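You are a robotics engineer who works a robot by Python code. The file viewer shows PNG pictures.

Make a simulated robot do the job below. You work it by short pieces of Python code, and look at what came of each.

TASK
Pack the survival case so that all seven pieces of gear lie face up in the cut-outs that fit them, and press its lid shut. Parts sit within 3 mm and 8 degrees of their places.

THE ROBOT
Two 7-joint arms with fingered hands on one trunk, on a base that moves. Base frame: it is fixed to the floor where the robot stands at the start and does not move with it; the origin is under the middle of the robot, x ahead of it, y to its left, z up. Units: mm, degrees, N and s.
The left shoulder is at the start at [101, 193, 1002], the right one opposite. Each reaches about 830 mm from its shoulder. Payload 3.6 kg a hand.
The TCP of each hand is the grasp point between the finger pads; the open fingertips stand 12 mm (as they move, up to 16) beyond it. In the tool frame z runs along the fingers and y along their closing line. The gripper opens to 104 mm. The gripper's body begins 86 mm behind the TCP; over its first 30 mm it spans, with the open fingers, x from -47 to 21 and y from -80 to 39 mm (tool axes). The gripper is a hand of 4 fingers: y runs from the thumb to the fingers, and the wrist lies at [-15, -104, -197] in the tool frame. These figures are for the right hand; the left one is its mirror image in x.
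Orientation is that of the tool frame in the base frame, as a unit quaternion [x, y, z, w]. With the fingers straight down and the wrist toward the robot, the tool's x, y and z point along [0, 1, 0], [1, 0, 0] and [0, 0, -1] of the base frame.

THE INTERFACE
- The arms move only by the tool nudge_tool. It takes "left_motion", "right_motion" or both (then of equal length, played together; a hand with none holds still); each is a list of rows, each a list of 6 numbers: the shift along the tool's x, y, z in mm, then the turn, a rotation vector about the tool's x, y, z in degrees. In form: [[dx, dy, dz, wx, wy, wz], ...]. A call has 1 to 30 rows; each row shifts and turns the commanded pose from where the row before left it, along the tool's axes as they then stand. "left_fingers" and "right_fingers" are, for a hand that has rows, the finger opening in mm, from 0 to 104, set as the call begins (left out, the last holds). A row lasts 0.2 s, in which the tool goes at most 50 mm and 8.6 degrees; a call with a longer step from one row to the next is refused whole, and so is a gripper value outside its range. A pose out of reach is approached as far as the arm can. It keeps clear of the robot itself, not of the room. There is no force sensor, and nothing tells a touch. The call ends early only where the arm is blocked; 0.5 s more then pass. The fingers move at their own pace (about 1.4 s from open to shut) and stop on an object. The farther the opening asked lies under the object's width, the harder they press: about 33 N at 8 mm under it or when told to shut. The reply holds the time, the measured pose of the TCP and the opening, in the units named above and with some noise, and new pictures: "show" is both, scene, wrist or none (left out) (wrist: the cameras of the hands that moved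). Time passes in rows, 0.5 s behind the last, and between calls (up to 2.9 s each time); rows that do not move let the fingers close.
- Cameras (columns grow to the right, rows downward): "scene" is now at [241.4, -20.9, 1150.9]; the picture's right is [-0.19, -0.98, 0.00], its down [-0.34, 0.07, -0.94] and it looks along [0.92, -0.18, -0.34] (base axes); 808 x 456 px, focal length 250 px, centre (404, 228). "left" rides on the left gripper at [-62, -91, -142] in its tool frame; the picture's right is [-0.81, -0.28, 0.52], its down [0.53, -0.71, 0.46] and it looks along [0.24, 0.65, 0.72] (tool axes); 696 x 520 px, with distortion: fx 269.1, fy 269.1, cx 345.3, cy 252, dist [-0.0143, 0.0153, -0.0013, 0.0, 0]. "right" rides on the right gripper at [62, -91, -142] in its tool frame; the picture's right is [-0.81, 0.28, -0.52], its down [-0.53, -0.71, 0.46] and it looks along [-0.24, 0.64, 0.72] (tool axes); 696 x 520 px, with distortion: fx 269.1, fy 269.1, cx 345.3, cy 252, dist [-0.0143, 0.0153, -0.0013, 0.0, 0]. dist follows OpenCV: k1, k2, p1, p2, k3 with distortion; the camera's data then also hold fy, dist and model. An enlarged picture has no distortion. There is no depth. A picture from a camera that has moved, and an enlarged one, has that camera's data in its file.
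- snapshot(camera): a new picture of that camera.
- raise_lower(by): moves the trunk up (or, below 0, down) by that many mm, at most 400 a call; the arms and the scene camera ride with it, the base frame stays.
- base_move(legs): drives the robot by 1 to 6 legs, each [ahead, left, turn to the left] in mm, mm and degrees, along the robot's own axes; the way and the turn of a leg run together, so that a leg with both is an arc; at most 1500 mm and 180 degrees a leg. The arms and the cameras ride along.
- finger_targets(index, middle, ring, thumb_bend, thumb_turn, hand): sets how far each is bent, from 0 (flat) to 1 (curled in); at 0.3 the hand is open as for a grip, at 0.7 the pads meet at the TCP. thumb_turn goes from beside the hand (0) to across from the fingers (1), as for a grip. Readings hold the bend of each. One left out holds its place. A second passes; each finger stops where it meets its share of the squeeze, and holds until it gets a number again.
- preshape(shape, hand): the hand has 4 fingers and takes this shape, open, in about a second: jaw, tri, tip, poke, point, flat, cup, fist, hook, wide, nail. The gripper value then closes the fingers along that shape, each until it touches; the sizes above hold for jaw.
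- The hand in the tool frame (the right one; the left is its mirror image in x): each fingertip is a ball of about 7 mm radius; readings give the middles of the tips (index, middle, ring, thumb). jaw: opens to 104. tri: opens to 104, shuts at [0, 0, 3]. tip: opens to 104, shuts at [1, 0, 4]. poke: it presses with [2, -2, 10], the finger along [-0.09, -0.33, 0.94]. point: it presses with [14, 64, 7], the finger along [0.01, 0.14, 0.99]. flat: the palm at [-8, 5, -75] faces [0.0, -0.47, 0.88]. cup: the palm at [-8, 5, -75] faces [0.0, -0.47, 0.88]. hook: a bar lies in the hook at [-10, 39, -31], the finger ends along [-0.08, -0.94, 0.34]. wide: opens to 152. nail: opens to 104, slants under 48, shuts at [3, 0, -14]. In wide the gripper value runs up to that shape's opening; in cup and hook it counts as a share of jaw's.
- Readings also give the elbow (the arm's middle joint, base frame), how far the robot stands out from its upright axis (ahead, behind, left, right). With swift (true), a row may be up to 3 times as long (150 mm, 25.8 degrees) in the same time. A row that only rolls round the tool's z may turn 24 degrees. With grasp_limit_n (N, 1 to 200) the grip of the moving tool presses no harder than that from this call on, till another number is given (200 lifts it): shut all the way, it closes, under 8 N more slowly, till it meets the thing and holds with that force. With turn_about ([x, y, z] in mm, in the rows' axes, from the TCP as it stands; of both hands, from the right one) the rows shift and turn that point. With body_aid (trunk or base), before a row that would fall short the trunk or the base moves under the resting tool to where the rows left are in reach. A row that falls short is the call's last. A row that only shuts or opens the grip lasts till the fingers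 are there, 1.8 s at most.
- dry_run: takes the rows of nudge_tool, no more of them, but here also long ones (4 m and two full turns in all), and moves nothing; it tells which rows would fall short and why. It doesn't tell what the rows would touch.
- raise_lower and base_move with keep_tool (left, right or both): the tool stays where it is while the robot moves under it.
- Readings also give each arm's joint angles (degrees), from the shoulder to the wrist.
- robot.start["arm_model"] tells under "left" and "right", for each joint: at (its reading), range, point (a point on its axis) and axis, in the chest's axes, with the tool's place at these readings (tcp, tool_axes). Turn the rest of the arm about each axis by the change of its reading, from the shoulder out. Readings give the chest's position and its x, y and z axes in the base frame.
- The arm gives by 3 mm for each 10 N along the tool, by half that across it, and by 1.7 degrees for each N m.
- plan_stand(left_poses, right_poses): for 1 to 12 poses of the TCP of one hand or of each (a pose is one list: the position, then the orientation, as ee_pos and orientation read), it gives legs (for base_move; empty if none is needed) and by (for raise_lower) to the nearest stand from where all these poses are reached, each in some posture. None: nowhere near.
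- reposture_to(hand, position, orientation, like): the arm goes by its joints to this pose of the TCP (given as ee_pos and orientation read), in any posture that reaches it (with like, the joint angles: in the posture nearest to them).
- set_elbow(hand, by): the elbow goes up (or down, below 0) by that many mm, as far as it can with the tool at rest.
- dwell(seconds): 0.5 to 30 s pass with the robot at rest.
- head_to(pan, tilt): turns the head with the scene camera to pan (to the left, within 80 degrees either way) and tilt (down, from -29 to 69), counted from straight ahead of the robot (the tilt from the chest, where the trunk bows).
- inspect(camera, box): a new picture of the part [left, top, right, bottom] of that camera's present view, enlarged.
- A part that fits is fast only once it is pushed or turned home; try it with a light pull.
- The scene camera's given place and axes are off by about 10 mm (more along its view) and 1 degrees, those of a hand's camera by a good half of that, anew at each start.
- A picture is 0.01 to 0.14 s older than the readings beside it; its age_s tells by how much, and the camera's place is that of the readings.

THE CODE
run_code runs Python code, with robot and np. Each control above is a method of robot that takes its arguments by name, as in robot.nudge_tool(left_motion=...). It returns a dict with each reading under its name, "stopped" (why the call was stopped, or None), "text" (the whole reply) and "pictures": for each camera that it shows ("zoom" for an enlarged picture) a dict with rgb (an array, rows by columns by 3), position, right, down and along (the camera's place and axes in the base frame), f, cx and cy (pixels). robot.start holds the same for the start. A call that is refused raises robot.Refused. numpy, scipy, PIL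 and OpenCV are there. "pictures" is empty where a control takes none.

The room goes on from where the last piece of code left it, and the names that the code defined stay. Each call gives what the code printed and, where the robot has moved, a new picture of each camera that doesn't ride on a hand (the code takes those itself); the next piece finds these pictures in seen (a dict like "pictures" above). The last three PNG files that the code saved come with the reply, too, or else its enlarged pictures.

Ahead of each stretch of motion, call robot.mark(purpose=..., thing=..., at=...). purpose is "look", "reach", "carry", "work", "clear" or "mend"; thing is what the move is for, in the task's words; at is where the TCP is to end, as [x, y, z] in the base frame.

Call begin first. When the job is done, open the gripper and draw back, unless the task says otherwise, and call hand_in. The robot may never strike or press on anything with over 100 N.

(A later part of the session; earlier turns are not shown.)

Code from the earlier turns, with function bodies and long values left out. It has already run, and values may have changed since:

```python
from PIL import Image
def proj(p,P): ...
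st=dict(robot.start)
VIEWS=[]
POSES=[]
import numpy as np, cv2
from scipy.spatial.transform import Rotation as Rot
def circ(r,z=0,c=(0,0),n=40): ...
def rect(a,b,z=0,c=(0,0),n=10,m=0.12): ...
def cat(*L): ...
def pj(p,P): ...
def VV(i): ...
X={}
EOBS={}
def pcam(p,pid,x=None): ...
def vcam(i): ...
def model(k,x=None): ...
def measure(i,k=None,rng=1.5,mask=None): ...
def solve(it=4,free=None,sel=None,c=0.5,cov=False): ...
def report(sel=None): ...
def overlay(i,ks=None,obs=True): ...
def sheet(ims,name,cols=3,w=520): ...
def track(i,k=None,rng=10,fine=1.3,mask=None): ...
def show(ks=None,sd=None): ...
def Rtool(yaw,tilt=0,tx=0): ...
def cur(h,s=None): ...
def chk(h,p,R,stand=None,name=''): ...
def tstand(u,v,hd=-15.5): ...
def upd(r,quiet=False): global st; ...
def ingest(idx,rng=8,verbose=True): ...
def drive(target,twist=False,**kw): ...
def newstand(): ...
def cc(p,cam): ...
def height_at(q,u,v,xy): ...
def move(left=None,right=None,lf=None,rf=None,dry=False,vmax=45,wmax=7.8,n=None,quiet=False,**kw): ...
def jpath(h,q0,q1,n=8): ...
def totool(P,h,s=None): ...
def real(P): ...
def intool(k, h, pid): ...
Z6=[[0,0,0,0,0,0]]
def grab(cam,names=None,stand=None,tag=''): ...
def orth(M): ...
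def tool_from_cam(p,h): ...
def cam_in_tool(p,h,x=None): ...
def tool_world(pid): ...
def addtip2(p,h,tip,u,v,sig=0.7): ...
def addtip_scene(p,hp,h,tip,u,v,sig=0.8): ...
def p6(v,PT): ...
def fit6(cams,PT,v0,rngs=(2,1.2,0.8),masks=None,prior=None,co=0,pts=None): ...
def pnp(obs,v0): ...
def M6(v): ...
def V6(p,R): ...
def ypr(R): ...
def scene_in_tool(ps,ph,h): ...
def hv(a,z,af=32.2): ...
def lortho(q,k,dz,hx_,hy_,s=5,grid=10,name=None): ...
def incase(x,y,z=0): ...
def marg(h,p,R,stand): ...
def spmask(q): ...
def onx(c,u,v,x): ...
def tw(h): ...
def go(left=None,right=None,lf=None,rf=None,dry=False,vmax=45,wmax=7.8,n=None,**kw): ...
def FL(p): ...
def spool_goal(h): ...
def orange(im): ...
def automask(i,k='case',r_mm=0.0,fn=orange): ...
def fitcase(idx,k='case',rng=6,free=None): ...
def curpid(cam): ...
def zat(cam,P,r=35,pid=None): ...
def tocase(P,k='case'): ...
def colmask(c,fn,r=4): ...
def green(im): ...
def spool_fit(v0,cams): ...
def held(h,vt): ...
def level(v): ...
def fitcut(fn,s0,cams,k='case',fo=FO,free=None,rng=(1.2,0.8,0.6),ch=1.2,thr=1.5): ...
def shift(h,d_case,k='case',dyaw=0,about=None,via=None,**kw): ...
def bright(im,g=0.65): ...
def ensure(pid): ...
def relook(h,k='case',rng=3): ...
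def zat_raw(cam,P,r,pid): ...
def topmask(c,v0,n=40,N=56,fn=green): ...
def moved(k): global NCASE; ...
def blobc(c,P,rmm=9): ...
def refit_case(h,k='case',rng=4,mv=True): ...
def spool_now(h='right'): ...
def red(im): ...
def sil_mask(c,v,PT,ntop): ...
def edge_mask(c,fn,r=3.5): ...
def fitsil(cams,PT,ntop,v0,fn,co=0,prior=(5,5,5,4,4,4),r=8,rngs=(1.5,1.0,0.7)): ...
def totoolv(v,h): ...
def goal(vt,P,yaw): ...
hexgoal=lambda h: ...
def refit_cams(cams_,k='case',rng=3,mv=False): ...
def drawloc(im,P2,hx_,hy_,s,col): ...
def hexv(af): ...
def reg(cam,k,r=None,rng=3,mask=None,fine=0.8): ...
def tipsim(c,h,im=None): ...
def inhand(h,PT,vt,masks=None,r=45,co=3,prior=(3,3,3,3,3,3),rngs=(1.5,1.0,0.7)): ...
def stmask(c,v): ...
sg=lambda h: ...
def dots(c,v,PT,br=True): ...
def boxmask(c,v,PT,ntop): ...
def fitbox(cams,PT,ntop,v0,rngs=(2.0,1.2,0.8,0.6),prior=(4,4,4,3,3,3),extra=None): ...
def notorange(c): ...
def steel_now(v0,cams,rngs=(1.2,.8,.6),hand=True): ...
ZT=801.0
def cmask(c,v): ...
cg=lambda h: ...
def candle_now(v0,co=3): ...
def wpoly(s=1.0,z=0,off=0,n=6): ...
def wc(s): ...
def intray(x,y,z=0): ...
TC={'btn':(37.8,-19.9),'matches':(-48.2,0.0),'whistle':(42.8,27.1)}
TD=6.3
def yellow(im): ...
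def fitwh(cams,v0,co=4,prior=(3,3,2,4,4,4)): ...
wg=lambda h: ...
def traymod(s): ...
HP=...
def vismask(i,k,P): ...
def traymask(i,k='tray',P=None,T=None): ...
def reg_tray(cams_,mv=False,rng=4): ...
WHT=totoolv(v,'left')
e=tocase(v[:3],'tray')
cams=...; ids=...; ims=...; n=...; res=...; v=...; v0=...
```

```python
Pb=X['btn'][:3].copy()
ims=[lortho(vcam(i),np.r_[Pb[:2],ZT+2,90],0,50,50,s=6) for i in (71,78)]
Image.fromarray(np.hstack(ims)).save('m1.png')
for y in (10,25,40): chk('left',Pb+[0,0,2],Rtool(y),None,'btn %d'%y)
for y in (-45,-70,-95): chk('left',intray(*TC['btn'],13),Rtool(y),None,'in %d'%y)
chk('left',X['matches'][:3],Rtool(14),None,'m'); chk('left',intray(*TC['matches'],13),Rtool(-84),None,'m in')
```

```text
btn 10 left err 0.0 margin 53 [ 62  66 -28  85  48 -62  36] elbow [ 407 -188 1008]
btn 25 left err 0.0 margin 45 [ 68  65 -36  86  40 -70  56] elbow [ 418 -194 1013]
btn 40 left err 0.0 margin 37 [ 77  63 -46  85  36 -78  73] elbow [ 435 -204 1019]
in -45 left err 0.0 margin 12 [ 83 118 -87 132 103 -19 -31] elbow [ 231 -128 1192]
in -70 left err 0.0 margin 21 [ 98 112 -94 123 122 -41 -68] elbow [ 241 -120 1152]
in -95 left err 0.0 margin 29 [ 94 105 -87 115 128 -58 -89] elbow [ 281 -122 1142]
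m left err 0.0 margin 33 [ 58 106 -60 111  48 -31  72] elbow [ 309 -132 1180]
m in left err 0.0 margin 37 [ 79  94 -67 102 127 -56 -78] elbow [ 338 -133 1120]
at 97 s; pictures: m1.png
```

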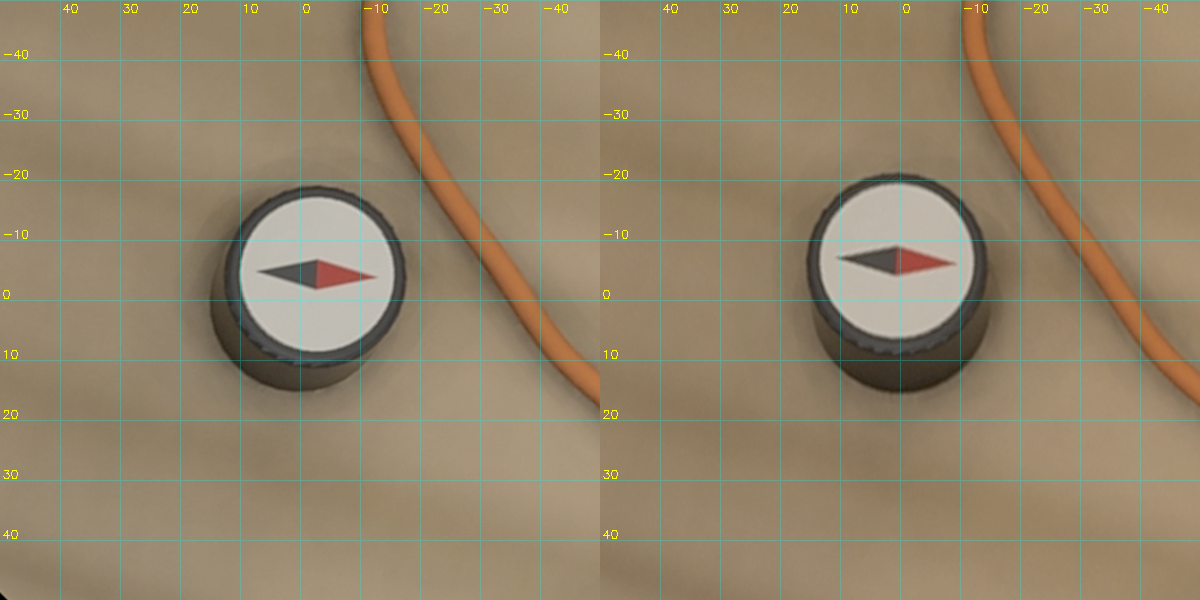

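```python
Rb=Rtool(10); gb=Pb-[0,0,2.4]-Rb@[0.2,-0.3,3.5]
p,R=tw('left')
Lw=[(p+[0,0,22],R),(p+[60,25,45],Rtool(-68)),(gb+[-40,-10,50],Rtool(0)),(gb+[0,0,28],Rb)]
if go(left=Lw+[(gb,Rb)],dry=True):
    robot.mark(purpose='reach',thing='small compass',at=FL(gb))
    r=go(left=Lw,vmax=38)
    n0=len(VIEWS); print(grab('left',['btn']),grab('scene',['btn']))
    sheet([overlay(i) for i in range(n0,len(VIEWS))],'m1',2,600)
```

```text
15 rows: every row is in reach
left at [ 790.2 -265.6  841.8] err [ 0.2  0.  -1.4] [0.05, 0.17, -0.15] open 34.5 tips [[0.1, 23.5, 4.3], [9.2, -3.7, -48.2], [24.5, -7.8, -54.8], [0.1, -25.0, 3.0]] 
   q [114.5, 75.9, -95.7, 86.4, 61.5, -49.5, 48.6] el [418.6, -172.1, 1101.6]
(109, [(192, 'btn')]) (110, [(193, 'btn')])
at 100 s; pictures: scene, m1.png
```

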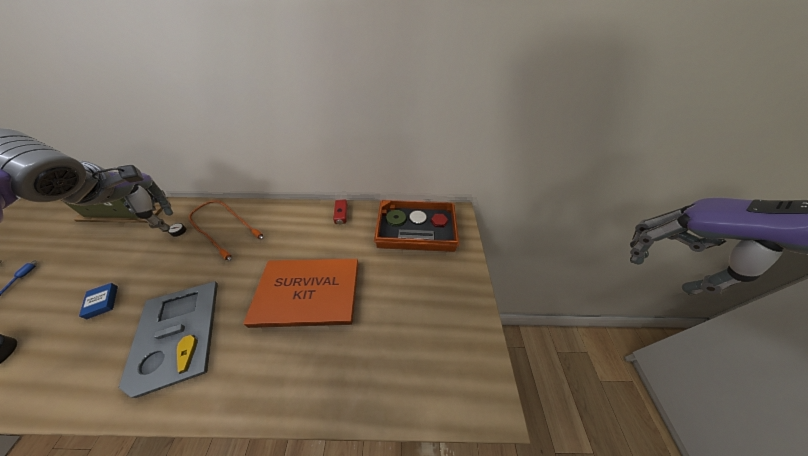

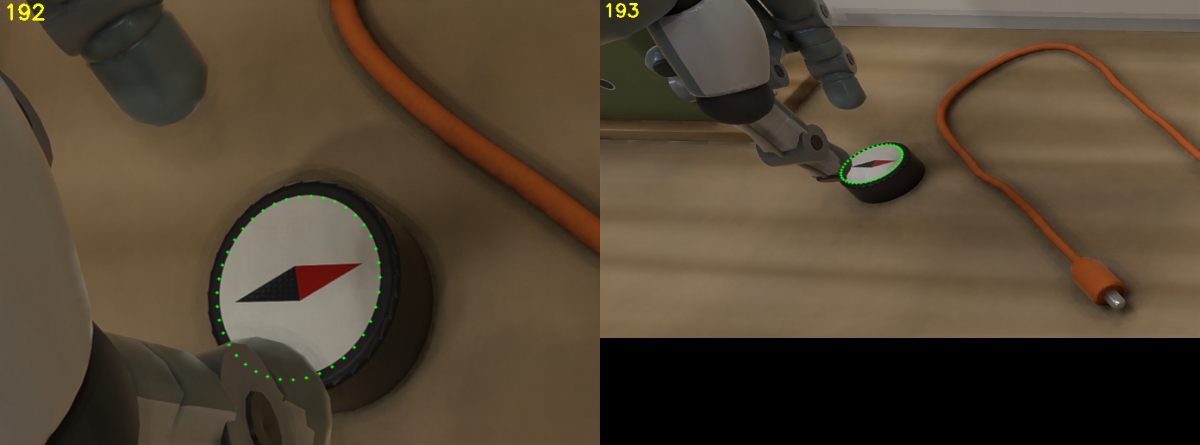

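```python
def white(im):
    hsv=cv2.cvtColor(im,cv2.COLOR_RGB2HSV); return ((hsv[...,1]<60)&(hsv[...,2]>105)).astype(np.uint8)
VIEWS[192]['mask']={'btn':edge_mask(vcam(192),white,8)(pj(vcam(192),model('btn')[0]))}
sd=ingest([192],rng=2,verbose=False); Pb=X['btn'][:3].copy(); print(Pb)
gb=Pb-[0,0,2.8]-Rb@[0.2,-0.3,3.5]
r=go(left=[(gb+[0,0,16],Rb),(gb,Rb)],lf=46,vmax=7)
def btn_in_tool():
    i=reg('left','btn',22,mask=lambda c,w:edge_mask(c,white,14)(w)); p,R=tw('left'); e=R.T@(X['btn'][:3]-p); print('in tool',e); return i,e
i,e=btn_in_tool(); d=e-[0.2,-0.3,0.7]
if abs(d[0])>1.0 or abs(d[2])>1.0:
    r=upd(robot.nudge_tool(left_motion=[[float(d[0]),float(d[1]),float(d[2]),0,0,0]]),True); i,e=btn_in_tool(); d=e-[0.2,-0.3,0.7]
ims=[tipsim(vcam(i),'left',overlay(i))]
if abs(d[0])<1.5 and -1.8<d[2]<1.0:
    r=upd(robot.nudge_tool(left_motion=Z6,left_fingers=0,grasp_limit_n=10),True); print(st['left_opening'],st['left_fingertips'])
    BTT=totoolv(np.r_[X['btn'][:3],0,0,0],'left'); BTT[:3]=[0,np.mean([st['left_fingertips'][0][1],st['left_fingertips'][3][1]])+0.7,e[2]]
    robot.mark(purpose='carry',thing='small compass',at=FL(intray(*TC['btn'],10)))
    p,R=tw('left'); r=go(left=[(p+[0,0,28],R)],vmax=12)
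    BTM=cat(circ(12.6),circ(14.9,-12.6)); v0=held('left',BTT); cams=[zat('left',v0[:3]-[0,0,5],22),zat('scene',v0[:3]-[0,0,5],22)]
    ims+=[dots(c,v0,BTM) for c in cams]
sheet(ims,'m1',3,520)
```

```text
[ 789.8 -265.4  814.1]
left at [ 791.1 -264.8  814.6] err [ 1.   0.8 -0.2] [-0.06, -0.36, 0.29] open 45.5 tips [[-0.2, 30.4, 4.4], [9.2, -3.7, -48.2], [24.5, -7.8, -54.8], [0.8, -30.7, 2.1]] 
   q [114.1, 74.9, -100.3, 85.3, 59.1, -44.9, 52.8] el [424.9, -176.3, 1096.9]
194:btn 34 0.11;
[0.53, 0.53, -0.62, -0.09, 0.06, -0.01]
in tool [-0.1 -0.3  0.2]
27.0 [[-1.2, 18.1, 4.0], [7.9, -3.2, -53.7], [24.9, -7.1, -59.6], [-0.3, -21.5, 3.5]]
left at [ 789.8 -266.   843.2] err [-1.3 -1.4  0.6] [-0.05, -0.04, -0.11] open 26.5 tips [[-1.2, 18.1, 4.0], [8.2, -3.6, -58.5], [24.7, -4.2, -65.2], [-0.3, -21.5, 3.5]] 
   q [116.5, 76.3, -98.1, 87.3, 60.9, -49.1, 50.2] el [421.2, -170.2, 1102.7]
at 105 s; pictures: scene, m1.png
```

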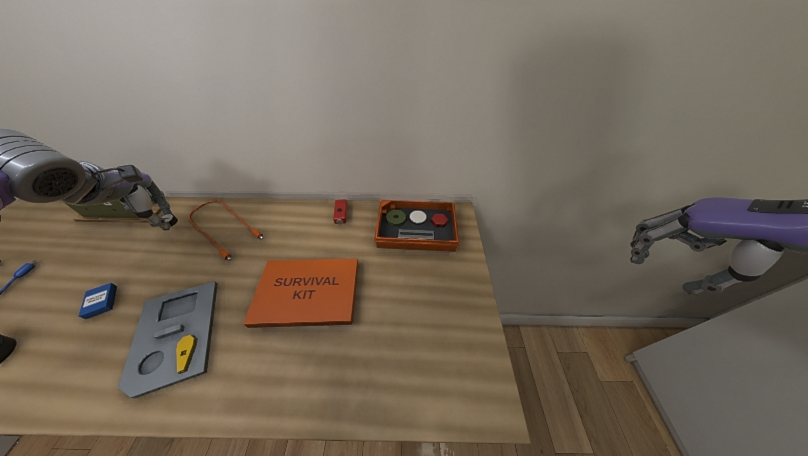

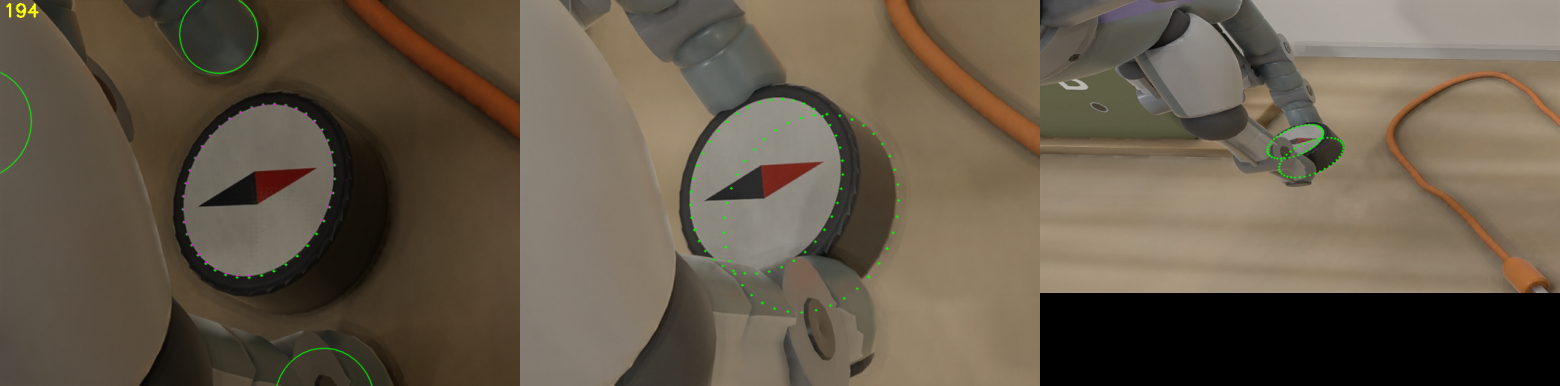

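```python
Rin=Rtool(-78); bg=lambda h:(intray(*TC['btn'],12.8+h)-Rin@BTT[:3],Rin)
p,R=tw('left')
Lw=[(p+[-60,-10,20],Rtool(-12)),(bg(36)[0]+[50,10,0],Rtool(-70)),bg(14)]
def fitbt(v0,co=3):
    cams=[zat('left',v0[:3]-[0,0,6],24),zat('scene',v0[:3]-[0,0,6],22)]
    ms=[]
    for c in cams:
        m=sil_mask(c,v0,BTM,40); m[:40]=True; g=edge_mask(c,white,14); ms.append(lambda w,m=m,g=g:m&(g(w)|(np.arange(80)>=40)))
    v,ims,res,n=fit6(cams,BTM,v0,masks=ms,co=co,rngs=(1.2,1,.8,.6),prior=[3,3,3,3,3,3]); print('by hand',tocase(v0[:3],'tray'),'fit',tocase(v[:3],'tray'),ypr(M6(v)),round(res,3),n); return v,ims
if go(left=Lw+[bg(-2)],dry=True):
    r=go(left=Lw)
    ids=reg_tray(['left','scene'],mv=True)
    v,ims=fitbt(level(held('left',BTT)))
    sheet([bright(i) for i in ims],'m1',2,700)
```

```text
14 rows: every row is in reach
left at [ 506.7 -315.6  836.8] err [ 2.4 -1.4  0.1] [0.11, 0.22, 0.03] open 26.2 tips [[-1.2, 18.1, 4.0], [8.2, -3.6, -58.5], [24.7, -4.2, -65.2], [-0.3, -21.5, 3.5]] 
   q [119.5, 111.6, -104.4, 121.0, 116.9, -56.4, -67.2] el [235.9, -118.1, 1108.7]
195:tray 45 0.01; 196:tray 65 0.03;
[[0.14, 0.09, 0.07, -0.01, 0.03, -0.02], [0.01, -0.02, 0.0, 0.01, 0.0, 0.0], [544.62, -329.19, 809.59, 185.83]] moved [ 0.9 -0.1  0.  -0.2]
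by hand [ 36.6 -18.5  26.7] fit [ 36.3 -18.1  26.7] yaw 0.0 tilt(-0.6,0.0) 0.065 [22, 31]
at 108 s; pictures: scene, m1.png
```

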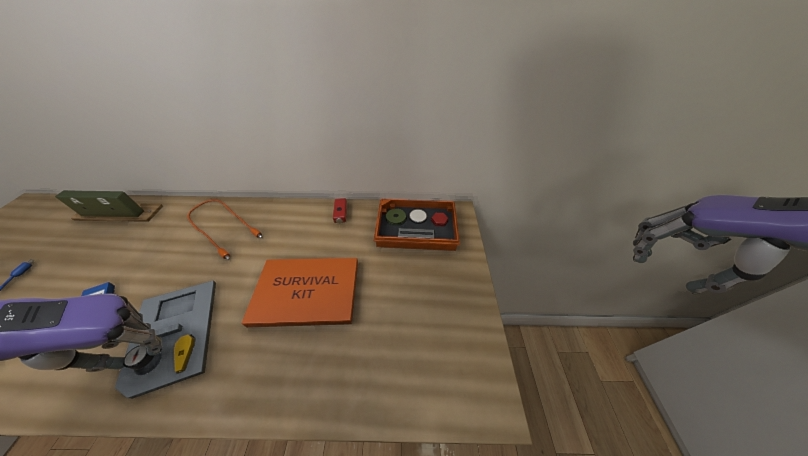

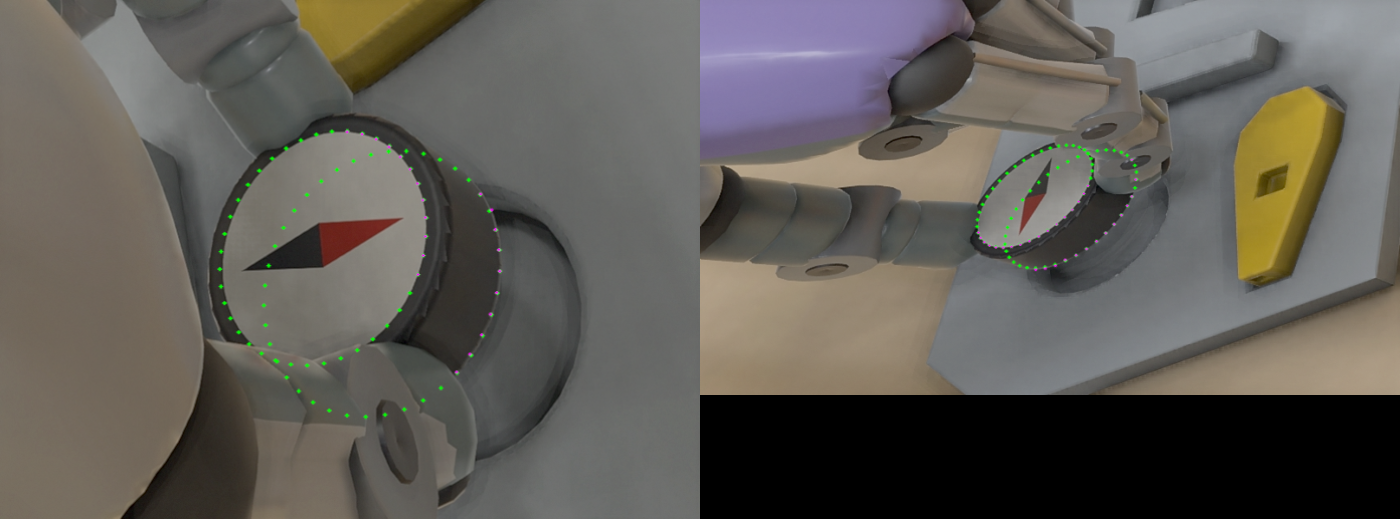

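```python
def white(im):
    hsv=cv2.cvtColor(im,cv2.COLOR_RGB2HSV); return ((hsv[...,1]<70)&(hsv[...,2]>75)).astype(np.uint8)
v,ims=fitbt(v,co=0); BTT=totoolv(v,'left')
r=shift('left',np.array([*TC['btn'],12.8+1.3])-tocase(v[:3],'tray'),k='tray',via=-4,vmax=6)
ids=reg_tray(['left','scene'])
v,ims=fitbt(level(held('left',BTT)),co=2)
sheet([bright(i) for i in ims],'m1',2,700)
```

```text
by hand [ 36.3 -18.1  26.7] fit [ 36.4 -18.1  26.6] yaw -0.1 tilt(0.5,0.6) 0.074 [50, 53]
left at [ 502.  -312.3  823. ] err [-3.   1.6 -1.1] [0.06, 0.23, 0.08] open 26.2 tips [[-1.2, 18.1, 4.0], [8.2, -3.6, -58.5], [24.7, -4.2, -65.2], [-0.3, -21.5, 3.5]] 
   q [118.7, 111.6, -106.3, 120.4, 117.0, -54.7, -69.1] el [238.1, -119.2, 1107.4]
197:tray 38 0.03; 198:tray 63 0.04;
[[-0.53, -0.48, -0.18, 0.07, -0.11, 0.04], [0.01, -0.02, 0.02, 0.01, 0.01, 0.0]] 
by hand [ 40.2 -21.2  13.9] fit [ 40.2 -21.3  14.2] yaw 0.0 tilt(0.4,0.7) 0.059 [40, 49]
at 109 s; pictures: scene, m1.png
```

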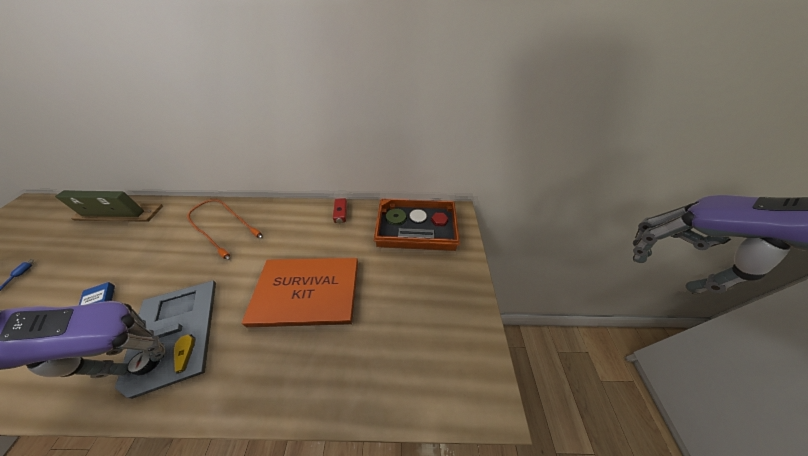

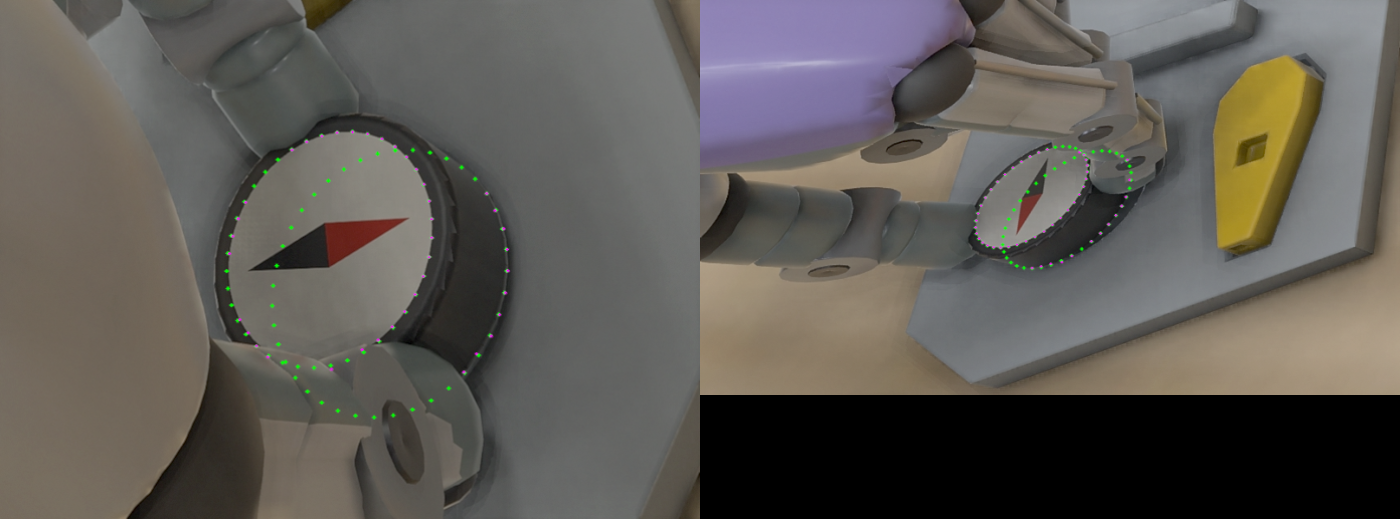

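```python
BTT=totoolv(v,'left'); e=tocase(v[:3],'tray')
r=shift('left',[TC['btn'][0]-e[0],TC['btn'][1]-e[1],-0.5],k='tray',n=1)
ids=reg_tray(['left','scene']); v,ims=fitbt(level(held('left',BTT)),co=2); e=tocase(v[:3],'tray')
if np.linalg.norm(e[:2]-TC['btn'])<1.3:
    r=shift('left',[TC['btn'][0]-e[0],TC['btn'][1]-e[1],10.7-e[2]],k='tray',n=1)
    ids=reg_tray(['left','scene']); v,ims=fitbt(level(held('left',BTT)),co=2); e=tocase(v[:3],'tray')
    if np.linalg.norm(e[:2]-TC['btn'])<1.2:
        robot.mark(purpose='clear',thing='small compass',at=FL(cur('left')[0]+[0,0,40]))
        r=upd(robot.nudge_tool(left_motion=Z6,left_fingers=38),True); print(st['left_fingertips'])
        ids=reg_tray(['left','scene'],mv=True)
        v0=np.r_[intray(*TC['btn'],12.8-TD),0,0,0]; cams=[zat('left',v0[:3],24),zat('scene',v0[:3],22)]
        v,ims,res,n=fit6(cams,circ(12.6),v0,masks=[edge_mask(c,white,20) for c in cams],co=3,prior=[3,3,3,4,4,4]); print('seated',tocase(v[:3],'tray'),ypr(M6(v)),round(res,3),n)
sheet([bright(i) for i in ims],'m1',2,700)
```

```text
left at [ 503.7 -313.3  824.5] err [-1.2  0.8  1.2] [0.13, 0.03, -0.07] open 26.2 tips [[-1.2, 18.1, 4.0], [8.2, -3.6, -58.5], [24.7, -4.2, -65.2], [-0.3, -21.5, 3.5]] 
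   q [118.7, 111.2, -106.3, 120.1, 117.0, -54.6, -69.0] el [239.6, -117.9, 1108.4]
199:tray 41 0.06; 200:tray 57 0.03;
[[-0.38, 0.35, 0.5, -0.03, -0.02, -0.07], [0.01, -0.03, 0.0, 0.01, 0.0, 0.01]] 
by hand [ 38.2 -20.7  14.5] fit [ 38.2 -20.6  14.3] yaw 0.0 tilt(0.6,0.6) 0.066 [42, 51]
left at [ 505.6 -314.2  822. ] err [ 0.8 -0.3  1.3] [-0.14, -0.04, 0.03] open 25.6 tips [[0.1, 18.1, 4.4], [7.9, -1.7, -58.8], [24.9, -3.8, -65.3], [0.0, -20.3, 2.9]] 
   q [118.6, 110.7, -106.7, 119.9, 117.1, -54.0, -69.1] el [241.0, -115.6, 1108.2]
201:tray 42 0.02; 202:tray 60 0.04;
[[0.02, 0.1, 0.01, -0.01, 0.01, -0.01], [-0.04, 0.01, -0.02, 0.0, -0.02, -0.0]] 
by hand [ 37.1 -19.8  12.2] fit [ 36.8 -19.5  12. ] yaw -0.0 tilt(0.7,0.1) 0.05 [48, 53]
[[0.2, 27.7, 4.4], [7.8, -4.4, -48.2], [25.2, -6.6, -55.7], [0.3, -27.9, 2.3]]
203:tray 31 0.05; 204:tray 38 0.04;
[[-0.26, -0.38, 0.39, 0.08, -0.0, -0.01], [-0.09, 0.01, -0.09, -0.02, -0.07, 0.01], [545.24, -329.64, 809.58, 186.38]] moved [ 0.6 -0.5 -0.   0.6]
seated [ 34.  -19.3   1.4] yaw -0.2 tilt(-2.8,-5.2) 0.182 [14, 40]
at 111 s; pictures: scene, m1.png
```

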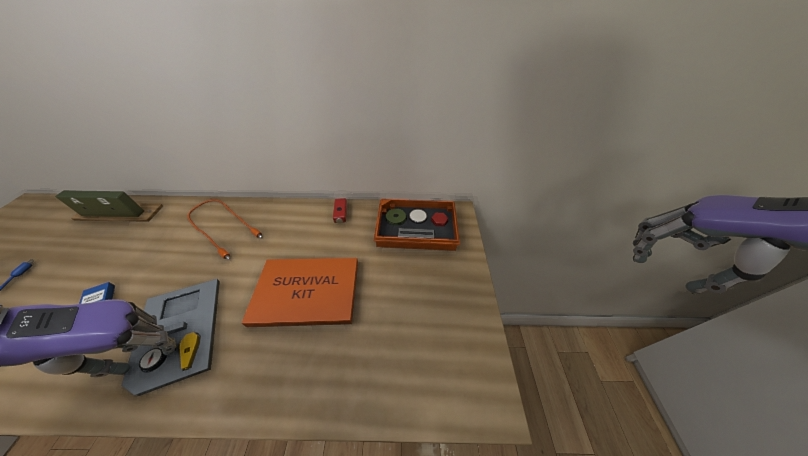

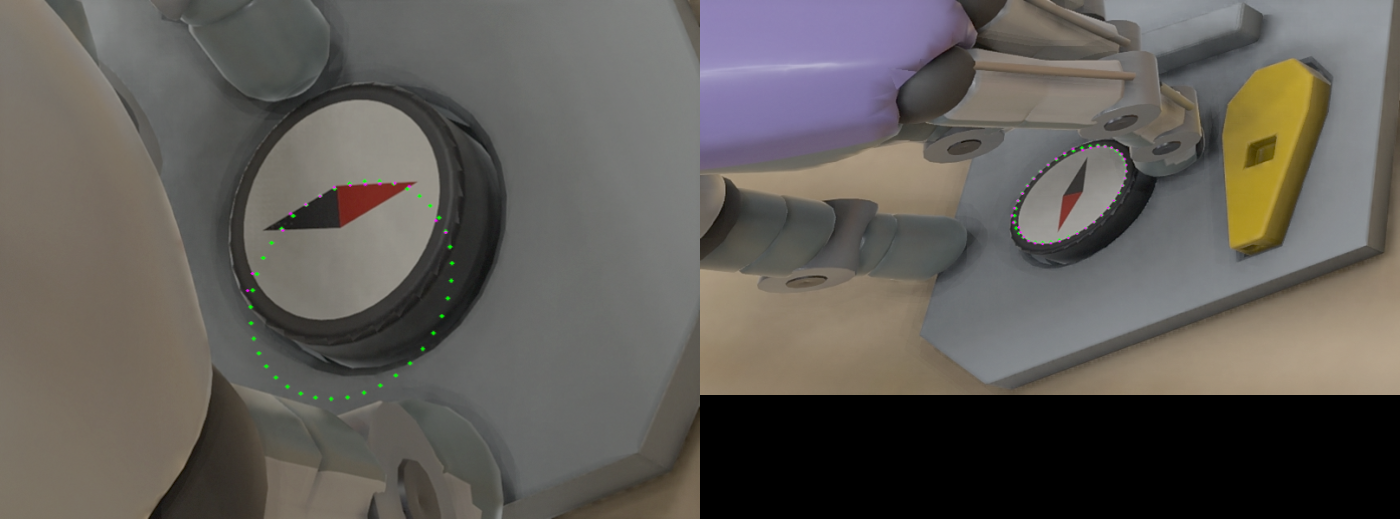

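```python
for k in [(203,'tray'),(204,'tray')]: EOBS.pop(k)
ids=reg_tray(['left','scene'],mv=True,rng=10)
for it in range(2):
    for i in ids: VIEWS[i]['mask']={'tray':traymask(i)}; measure(i,'tray',rng=2.0 if it==0 else .8)
    solve(4,c=1.0,free=['tray']+[('d',VIEWS[i]['pid']) for i in ids])
report(lambda i,k:i in ids); show(['tray'])
v0=np.r_[intray(*TC['btn'],12.8-TD),0,0,0]; cams=[zat('left',v0[:3],24),zat('scene',v0[:3],22)]
v,ims,res,n=fit6(cams,circ(12.6),v0,masks=[edge_mask(c,white,20) for c in cams],co=3,prior=[3,3,3,4,4,4]); print('seated',tocase(v[:3],'tray'),ypr(M6(v)),round(res,3),n)
sheet([bright(i) for i in ims]+[overlay(i) for i in ids],'m1',2,600)
```

```text
205:tray 42 0.01; 206:tray 58 0.04;
[[0.0, 0.04, 0.1, 0.0, 0.01, -0.01], [-0.01, -0.0, -0.02, 0.0, -0.01, 0.0], [545.86, -335.61, 809.58, 186.49]] moved [ 0.6 -6.   0.   0.1]
205:tray 38 0.01; 206:tray 58 0.06;
tray [545.84, -335.61, 809.58, 186.49] [158.2, 108.3, 19.6] 
seated [ 37.5 -19.8   6.7] yaw -6.3 tilt(-0.1,-0.2) 0.02 [40, 40]
at 111 s; pictures: m1.png
```

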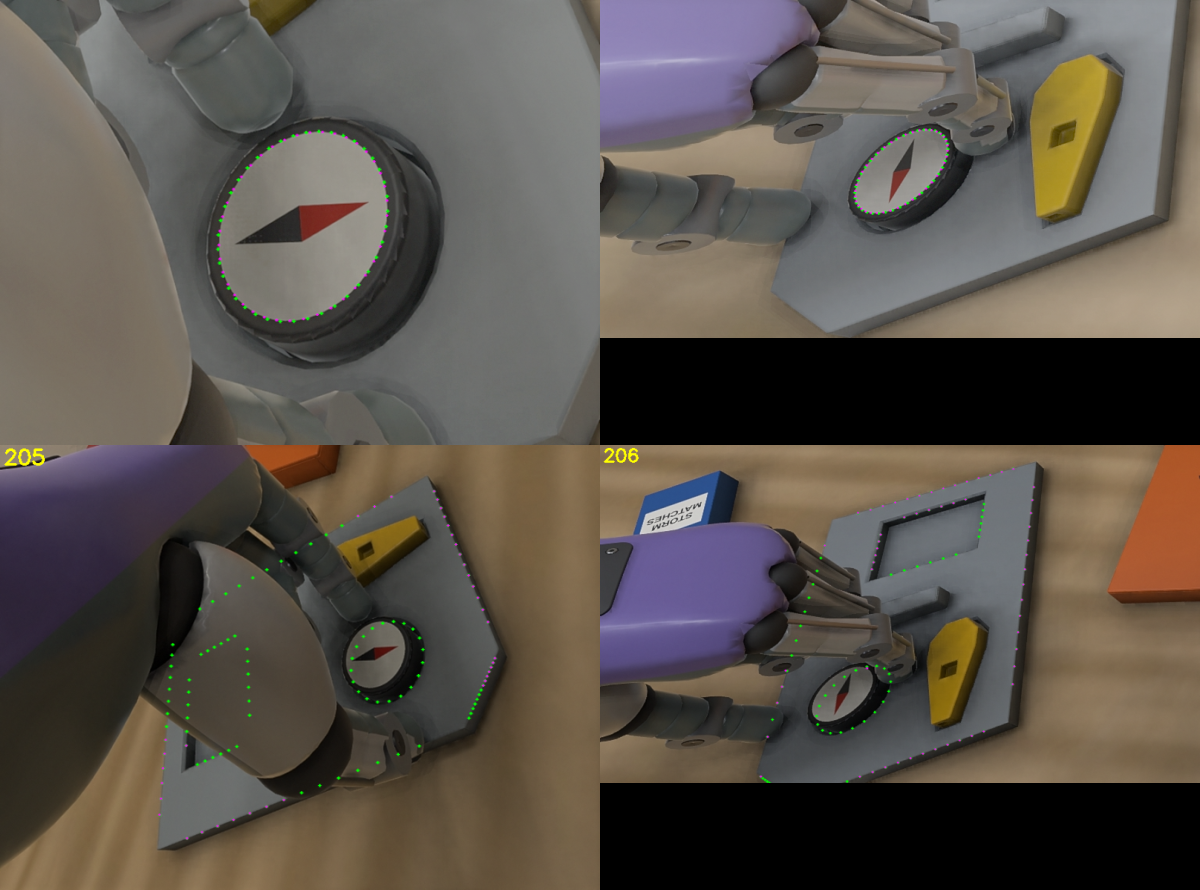

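```python
_tmk=traymask
def traymask(i,k='tray',P=None,T=None):
    m=_tmk(i,k,P,T); m[70:90]=False; return m
Pm=X['matches'][:3].copy(); Rm=Rtool(X['matches'][3]); gm=Pm-[0,0,2.4]-Rm@[0.2,-0.3,3.5]
p,R=tw('left')
Lw=[(p+[0,0,22],R),(p+[55,25,38],Rtool(-52)),(gm+[-8,-15,42],Rtool(2)),(gm+[0,0,30],Rm)]
if go(left=Lw+[(gm,Rm)],dry=True):
    robot.mark(purpose='reach',thing='matchbox',at=FL(gm))
    r=go(left=[(p+[0,0,18],R)],vmax=12)
    r=go(left=Lw[1:],lf=68)
    n0=len(VIEWS); print(grab('left',['matches']),grab('scene',['matches']))
    sheet([overlay(i) for i in range(n0,len(VIEWS))],'m1',2,600)
```

```text
15 rows: every row is in reach
left at [ 504.8 -313.3  838.7] err [-0.7  1.2 -0.8] [0.11, -0.08, 0.07] open 38.2 tips [[-0.2, 25.8, 3.7], [7.8, -4.4, -48.2], [25.3, -7.4, -55.2], [0.4, -26.8, 2.9]] 
   q [118.7, 111.9, -103.5, 120.9, 117.4, -56.7, -67.5] el [232.9, -117.4, 1112.8]
left at [ 643.6 -188.7  845.3] err [ 3.  -0.9 -0.3] [-0.04, 0.02, 0.05] open 67.2 tips [[0.0, 40.4, 4.7], [7.4, -4.5, -47.0], [25.3, -7.4, -55.2], [-0.6, -42.5, 3.3]] 
   q [115.0, 105.5, -98.6, 112.7, 56.9, -48.2, 51.4] el [271.5, -118.3, 1117.6]
(127, [(207, 'matches')]) (128, [(208, 'matches')])
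at 115 s; pictures: scene, m1.png
```

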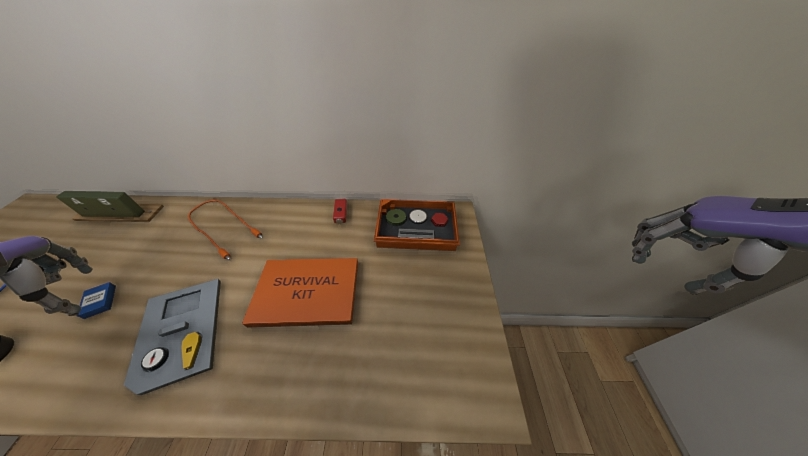

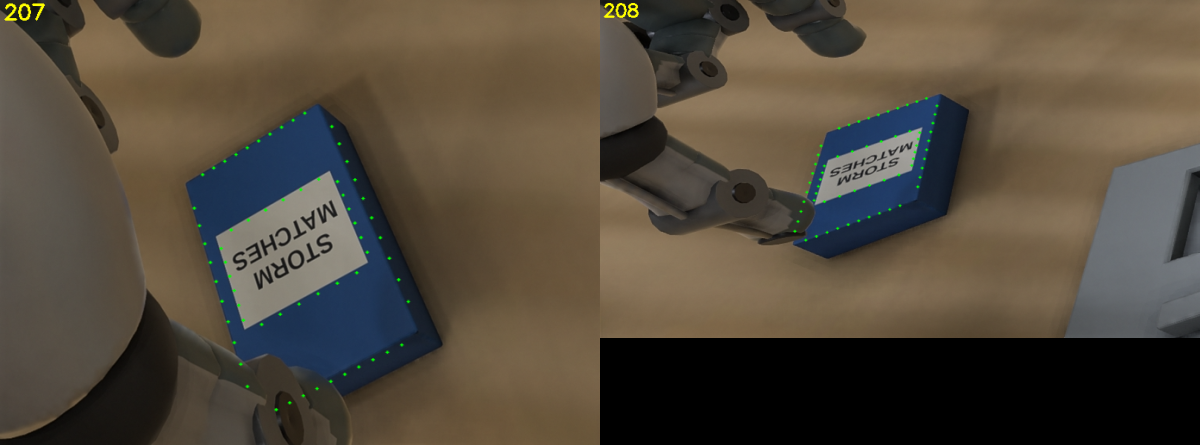

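```python
i=reg('left','matches',36,mask=lambda c,w:vismask(len(VIEWS)-1,'matches',model('matches')[0]))
p,R=tw('left'); err=p-(gm+[0,0,30]); print(err)
r=go(left=[(gm+err*.5+[0,0,16],Rm),(gm+err*.5,Rm)],vmax=10)
def m_in_tool():
    i=reg('left','matches',36,mask=lambda c,w:vismask(len(VIEWS)-1,'matches',model('matches')[0])); p,R=tw('left'); e=R.T@(X['matches'][:3]-p); print('in tool',e); return i,e
i,e=m_in_tool(); d=e-[0,-0.5,1.2]
if abs(d[0])>1.5 or abs(d[2])>0.9:
    r=upd(robot.nudge_tool(left_motion=[[float(d[0]),float(d[1]),float(d[2]),0,0,0]]),True); i,e=m_in_tool(); d=e-[0,-0.5,1.2]
ims=[tipsim(vcam(i),'left',overlay(i))]
if abs(d[0])<2 and -1.8<d[2]<1.0:
    r=upd(robot.nudge_tool(left_motion=Z6,left_fingers=0,grasp_limit_n=10),True); print(st['left_opening'],st['left_fingertips'])
    MAT=totoolv(np.r_[X['matches'][:3],0,0,X['matches'][3]],'left'); MAT[:3]=[e[0],np.mean([st['left_fingertips'][0][1],st['left_fingertips'][3][1]])+0.7,e[2]]
    robot.mark(purpose='carry',thing='matchbox',at=FL(intray(*TC['matches'],10)))
    p,R=tw('left'); r=go(left=[(p+[0,0,28],R)],vmax=12)
    MAM=cat(rect(51.9,35.9,n=10),rect(21,28.9,0.3,n=6),rect(52,36,-13,n=10)); v0=held('left',MAT); cams=[zat('left',v0[:3]-[0,0,5],32),zat('scene',v0[:3]-[0,0,5],30)]
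    ims+=[dots(c,v0,MAM) for c in cams]
sheet(ims,'m1',3,520)
```

```text
numpy/_core/fromnumeric.py:3860: RuntimeWarning: Mean of empty slice.
  return _methods._mean(a, axis=axis, dtype=dtype,
numpy/_core/_methods.py:144: RuntimeWarning: invalid value encountered in scalar divide
  ret = ret.dtype.type(ret / rcount)
Traceback (most recent call last):
  File "code100", line 2, in <module>
    i=reg('left','matches',36,mask=lambda c,w:vismask(len(VIEWS)-1,'matches',model('matches')[0]))
  File "code63", line 6, in reg
    track(i,k,rng=rng); solve(4,c=1.0,free=[('d',pid)]); measure(i,k,rng=fine); solve(3,free=[('d',pid)]); report(lambda j,kk:j==i); print(np.round(X[('d',pid)],2).tolist()); return i
    ~~~~~^^^^^^^^^^^^^
ValueError: cannot convert float NaN to integer
at 115 s; pictures: 909_zoom.png
```

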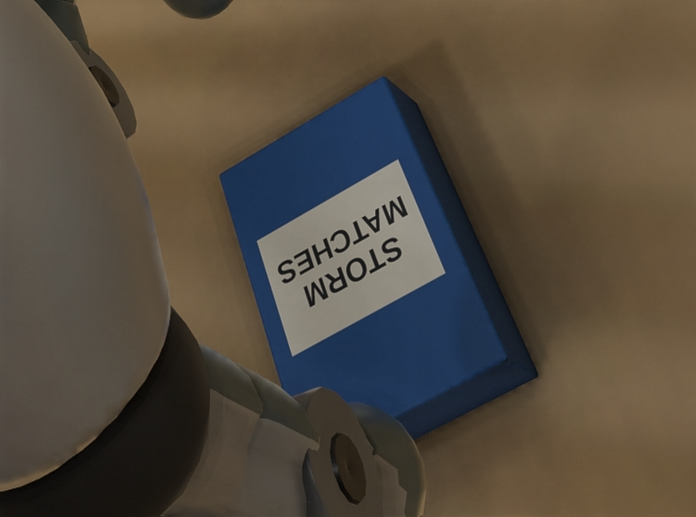

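```python
def blue(im):
    hsv=cv2.cvtColor(im,cv2.COLOR_RGB2HSV); return ((hsv[...,0]>98)&(hsv[...,0]<118)&(hsv[...,1]>110)).astype(np.uint8)
bm=lambda c,w:edge_mask(c,blue,14)(w)
i=reg('left','matches',36,mask=bm)
p,R=tw('left'); err=p-(gm+[0,0,30]); print(err)
r=go(left=[(gm+err*.5+[0,0,16],Rm),(gm+err*.5,Rm)],vmax=10)
def m_in_tool():
    i=reg('left','matches',36,mask=bm); p,R=tw('left'); e=R.T@(X['matches'][:3]-p); print('in tool',e); return i,e
i,e=m_in_tool(); d=e-[0,-0.5,1.2]
if abs(d[0])>1.5 or abs(d[2])>0.9:
    r=upd(robot.nudge_tool(left_motion=[[float(d[0]),float(d[1]),float(d[2]),0,0,0]]),True); i,e=m_in_tool(); d=e-[0,-0.5,1.2]
ims=[tipsim(vcam(i),'left',overlay(i))]
if abs(d[0])<2 and -1.8<d[2]<1.0:
    r=upd(robot.nudge_tool(left_motion=Z6,left_fingers=0,grasp_limit_n=10),True); print(st['left_opening'],st['left_fingertips'])
    MAT=totoolv(np.r_[X['matches'][:3],0,0,X['matches'][3]],'left'); MAT[:3]=[e[0],np.mean([st['left_fingertips'][0][1],st['left_fingertips'][3][1]])+0.7,e[2]]
    robot.mark(purpose='carry',thing='matchbox',at=FL(intray(*TC['matches'],10)))
    p,R=tw('left'); r=go(left=[(p+[0,0,28],R)],vmax=12)
    MAM=cat(rect(51.9,35.9,n=10),rect(21,28.9,0.3,n=6),rect(52,36,-13,n=10)); v0=held('left',MAT); cams=[zat('left',v0[:3]-[0,0,5],32),zat('scene',v0[:3]-[0,0,5],30)]
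    ims+=[dots(c,v0,MAM) for c in cams]
sheet(ims,'m1',3,520)
```

```text
210:matches 59 0.10;
[0.38, 0.04, -0.65, -0.01, 0.05, -0.01]
[ 2.6 -1.5 -0.1]
left at [ 642.1 -187.6  814.1] err [ 0.2  0.9 -1.5] [-0.09, -0.07, -0.07] open 67.2 tips [[0.0, 40.4, 4.7], [7.4, -4.5, -47.0], [25.3, -7.4, -55.2], [-0.6, -42.5, 3.3]] 
   q [112.7, 104.2, -102.6, 111.4, 51.9, -43.2, 56.2] el [276.5, -119.8, 1114.5]
211:matches 59 0.19;
[0.58, 0.63, -1.14, -0.1, 0.04, -0.0]
in tool [ 0.8 -0.2 -0.4]
212:matches 59 0.05;
[-0.18, 0.8, -0.53, -0.13, -0.05, 0.01]
in tool [ 1.9 -0.1  1.8]
45.6 [[0.0, 28.5, 4.9], [7.7, -4.7, -54.0], [25.2, -6.9, -61.0], [-0.5, -32.9, 3.6]]
left at [ 642.1 -186.6  844.8] err [ 0.7 -0.4 -0. ] [0.05, -0.01, 0.07] open 45.4 tips [[0.0, 28.5, 4.9], [8.1, -2.8, -58.6], [25.4, -5.0, -65.2], [-0.5, -32.9, 3.6]] 
   q [113.2, 105.7, -97.5, 112.8, 56.7, -47.3, 51.7] el [270.6, -117.5, 1122.1]
at 120 s; pictures: scene, m1.png
```

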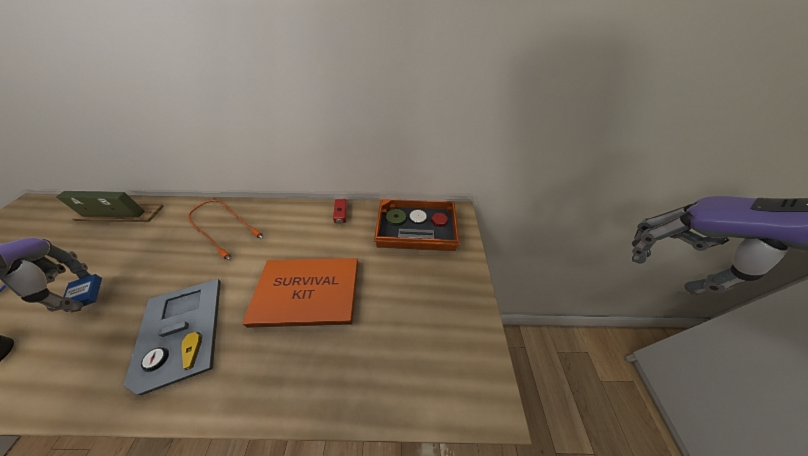

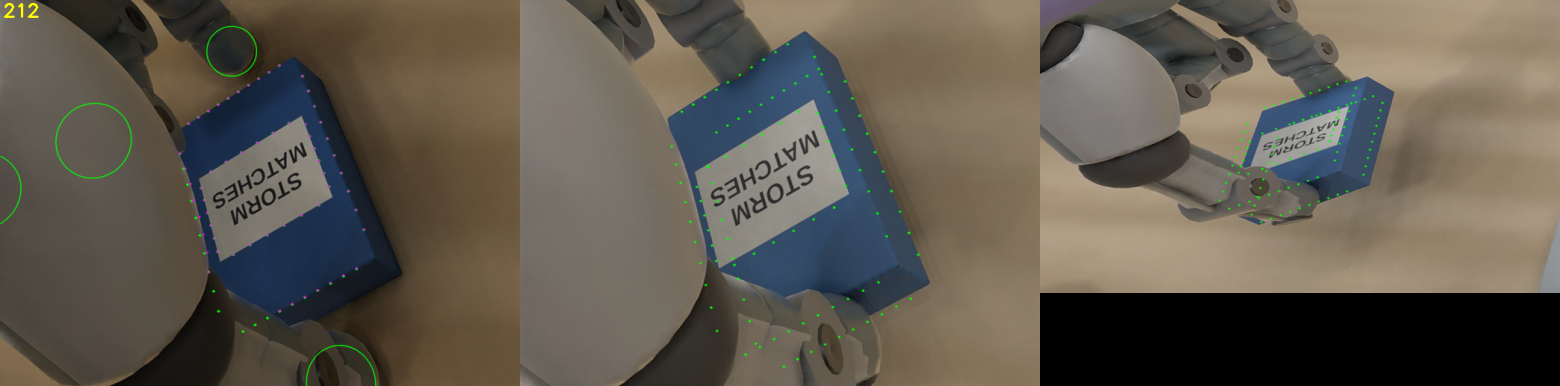

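```python
def fitm(v0,co=4,rngs=(2,1.5,1,.7,.6),cams_=('left','scene'),prior=(3,3,3,8,8,8)):
    cams=[zat(cm,v0[:3]-[0,0,5],32) for cm in cams_]
    ms=[(lambda w,m=boxmask(c,v0,MAM,64),g=edge_mask(c,blue,14):m&g(w)) for c in cams]
    v,ims,res,n=fit6(cams,MAM,v0,masks=ms,co=co,rngs=rngs,prior=prior); print('tool',totoolv(v,'left')[:3],'tray',tocase(v[:3],'tray'),ypr(M6(v)),round(res,3),n); return v,ims
for tl in (0,8,-8):
    v1=V6(v0[:3],M6(v0)@Rot.from_euler('x',tl,degrees=True).as_matrix()); v,ims=fitm(v1,cams_=('left',)); v,ims=fitm(v,co=2)
    if tl==0: keep=ims
sheet([bright(i) for i in keep+ims],'m1',2,600)
```

```text
tool [ 1.7 -0.6  1.9] tray [-111.6 -138.8   33.3] yaw 14.2 tilt(0.6,0.4) 0.023 [59]
tool [ 1.6 -0.9  1.4] tray [-111.3 -138.6   33.8] yaw 14.2 tilt(0.9,1.5) 0.1 [62, 17]
tool [ 0.1 -3.7 -3.3] tray [-108.8 -136.8   38.5] yaw 15.1 tilt(3.7,0.1) 0.074 [57]
tool [ 1.5 -1.   1.3] tray [-111.3 -138.6   33.9] yaw 14.1 tilt(0.6,1.5) 0.107 [62, 16]
tool [ 1.7 -0.6  1.9] tray [-111.6 -138.8   33.3] yaw 14.2 tilt(0.6,0.4) 0.021 [60]
tool [ 1.8 -0.6  2. ] tray [-111.6 -138.8   33.2] yaw 14.3 tilt(0.6,0.1) 0.045 [59, 14]
at 120 s; pictures: m1.png
```

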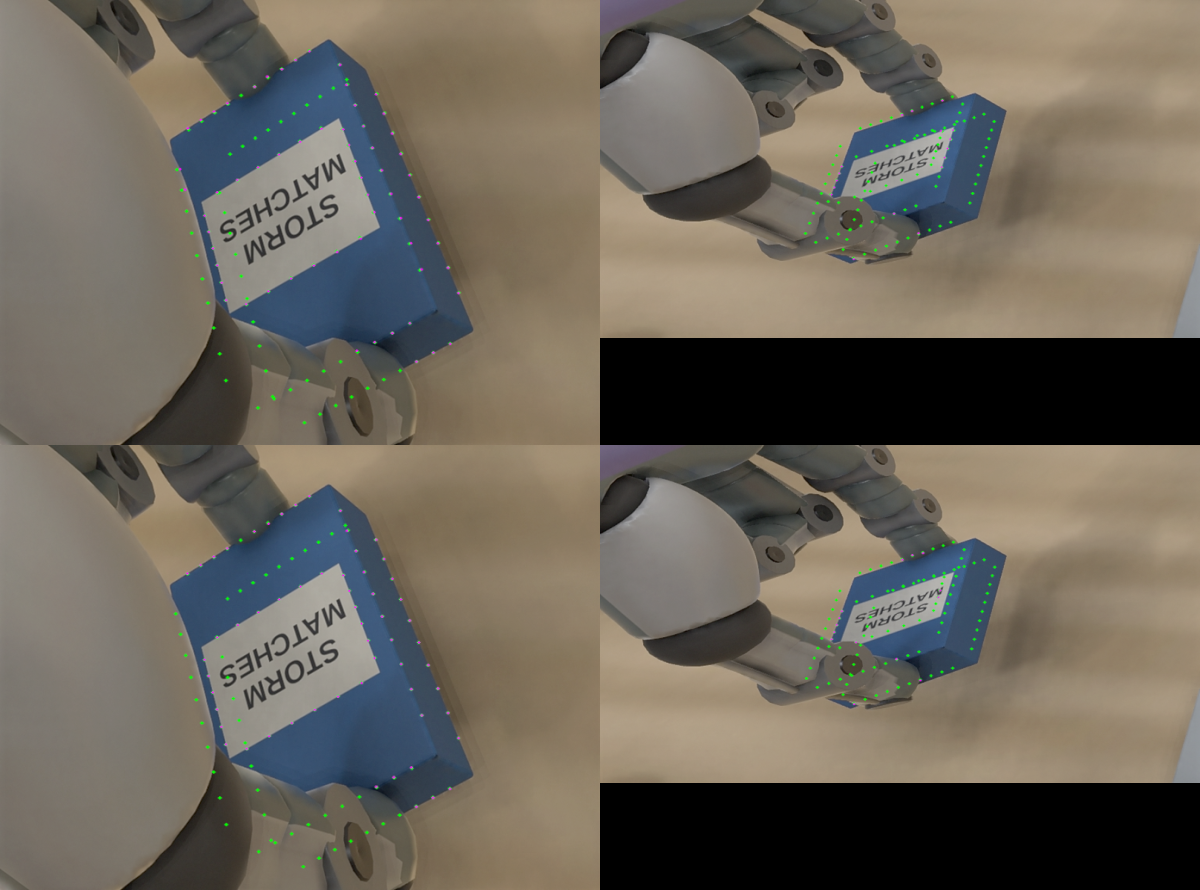

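```python
v,_=fitm(v,cams_=('left',),co=0); MAT=totoolv(v,'left')
mg=lambda h:goal(MAT,intray(*TC['matches'],13+h),X['tray'][3]+90)
p,R=tw('left')
Lw=[(p+[0,-40,8],Rtool(-10)),(mg(28)[0]+[8,20,0],Rtool(-72)),mg(13)]
if go(left=Lw+[mg(-2)],dry=True):
    r=go(left=Lw); pt=mg(13)[0]
    def traymask(i,k='tray',P=None,T=None):
        m=_tmk(i,k,P,T); m[70:90]=False; c=vcam(i); w=pj(c,model(k)[0] if P is None else P); return m&~edge_mask(c,lambda im:(blue(im)&(cv2.cvtColor(im,cv2.COLOR_RGB2HSV)[...,1]>130)).astype(np.uint8),6)(w)
    ids=reg_tray(['left','scene'],mv=True)
    v,ims=fitm(held('left',MAT),co=2,rngs=(1.2,.8,.6),prior=(3,3,3,3,3,3)); print('want',TC['matches'],X['tray'][3]-270, 'err',tw('left')[0]-pt)
    sheet([bright(i) for i in ims]+[overlay(i) for i in ids],'m1',2,600)
```

```text
tool [ 1.7 -0.6  2. ] tray [-111.6 -138.8   33.2] yaw 14.2 tilt(0.5,0.4) 0.02 [60]
15 rows: every row is in reach
left at [ 590.3 -331.5  839.1] err [-1.7 -0.6  1.6] [-0.06, -0.11, 0.1] open 45.4 tips [[0.0, 28.5, 4.9], [8.1, -2.8, -58.6], [25.4, -5.0, -65.2], [-0.5, -32.9, 3.6]] 
   q [117.1, 94.3, -101.2, 104.5, 123.4, -58.2, -73.1] el [329.1, -131.9, 1109.5]
213:tray 50 0.04; 214:tray 49 0.06;
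[[0.16, 0.19, 0.19, -0.04, 0.03, 0.01], [0.01, 0.02, 0.02, -0.01, 0.01, -0.01], [546.12, -337.01, 809.59, 186.66]] moved [ 0.3 -1.4  0.   0.2]
tool [ 1.6 -0.5  2.4] tray [-46.2  -1.   26.7] yaw -83.6 tilt(-0.1,0.5) 0.134 [64, 65]
want (-48.2, 0.0) -83.34219102325855 err [-1.7 -0.4  1.2]
at 123 s; pictures: scene, m1.png
```

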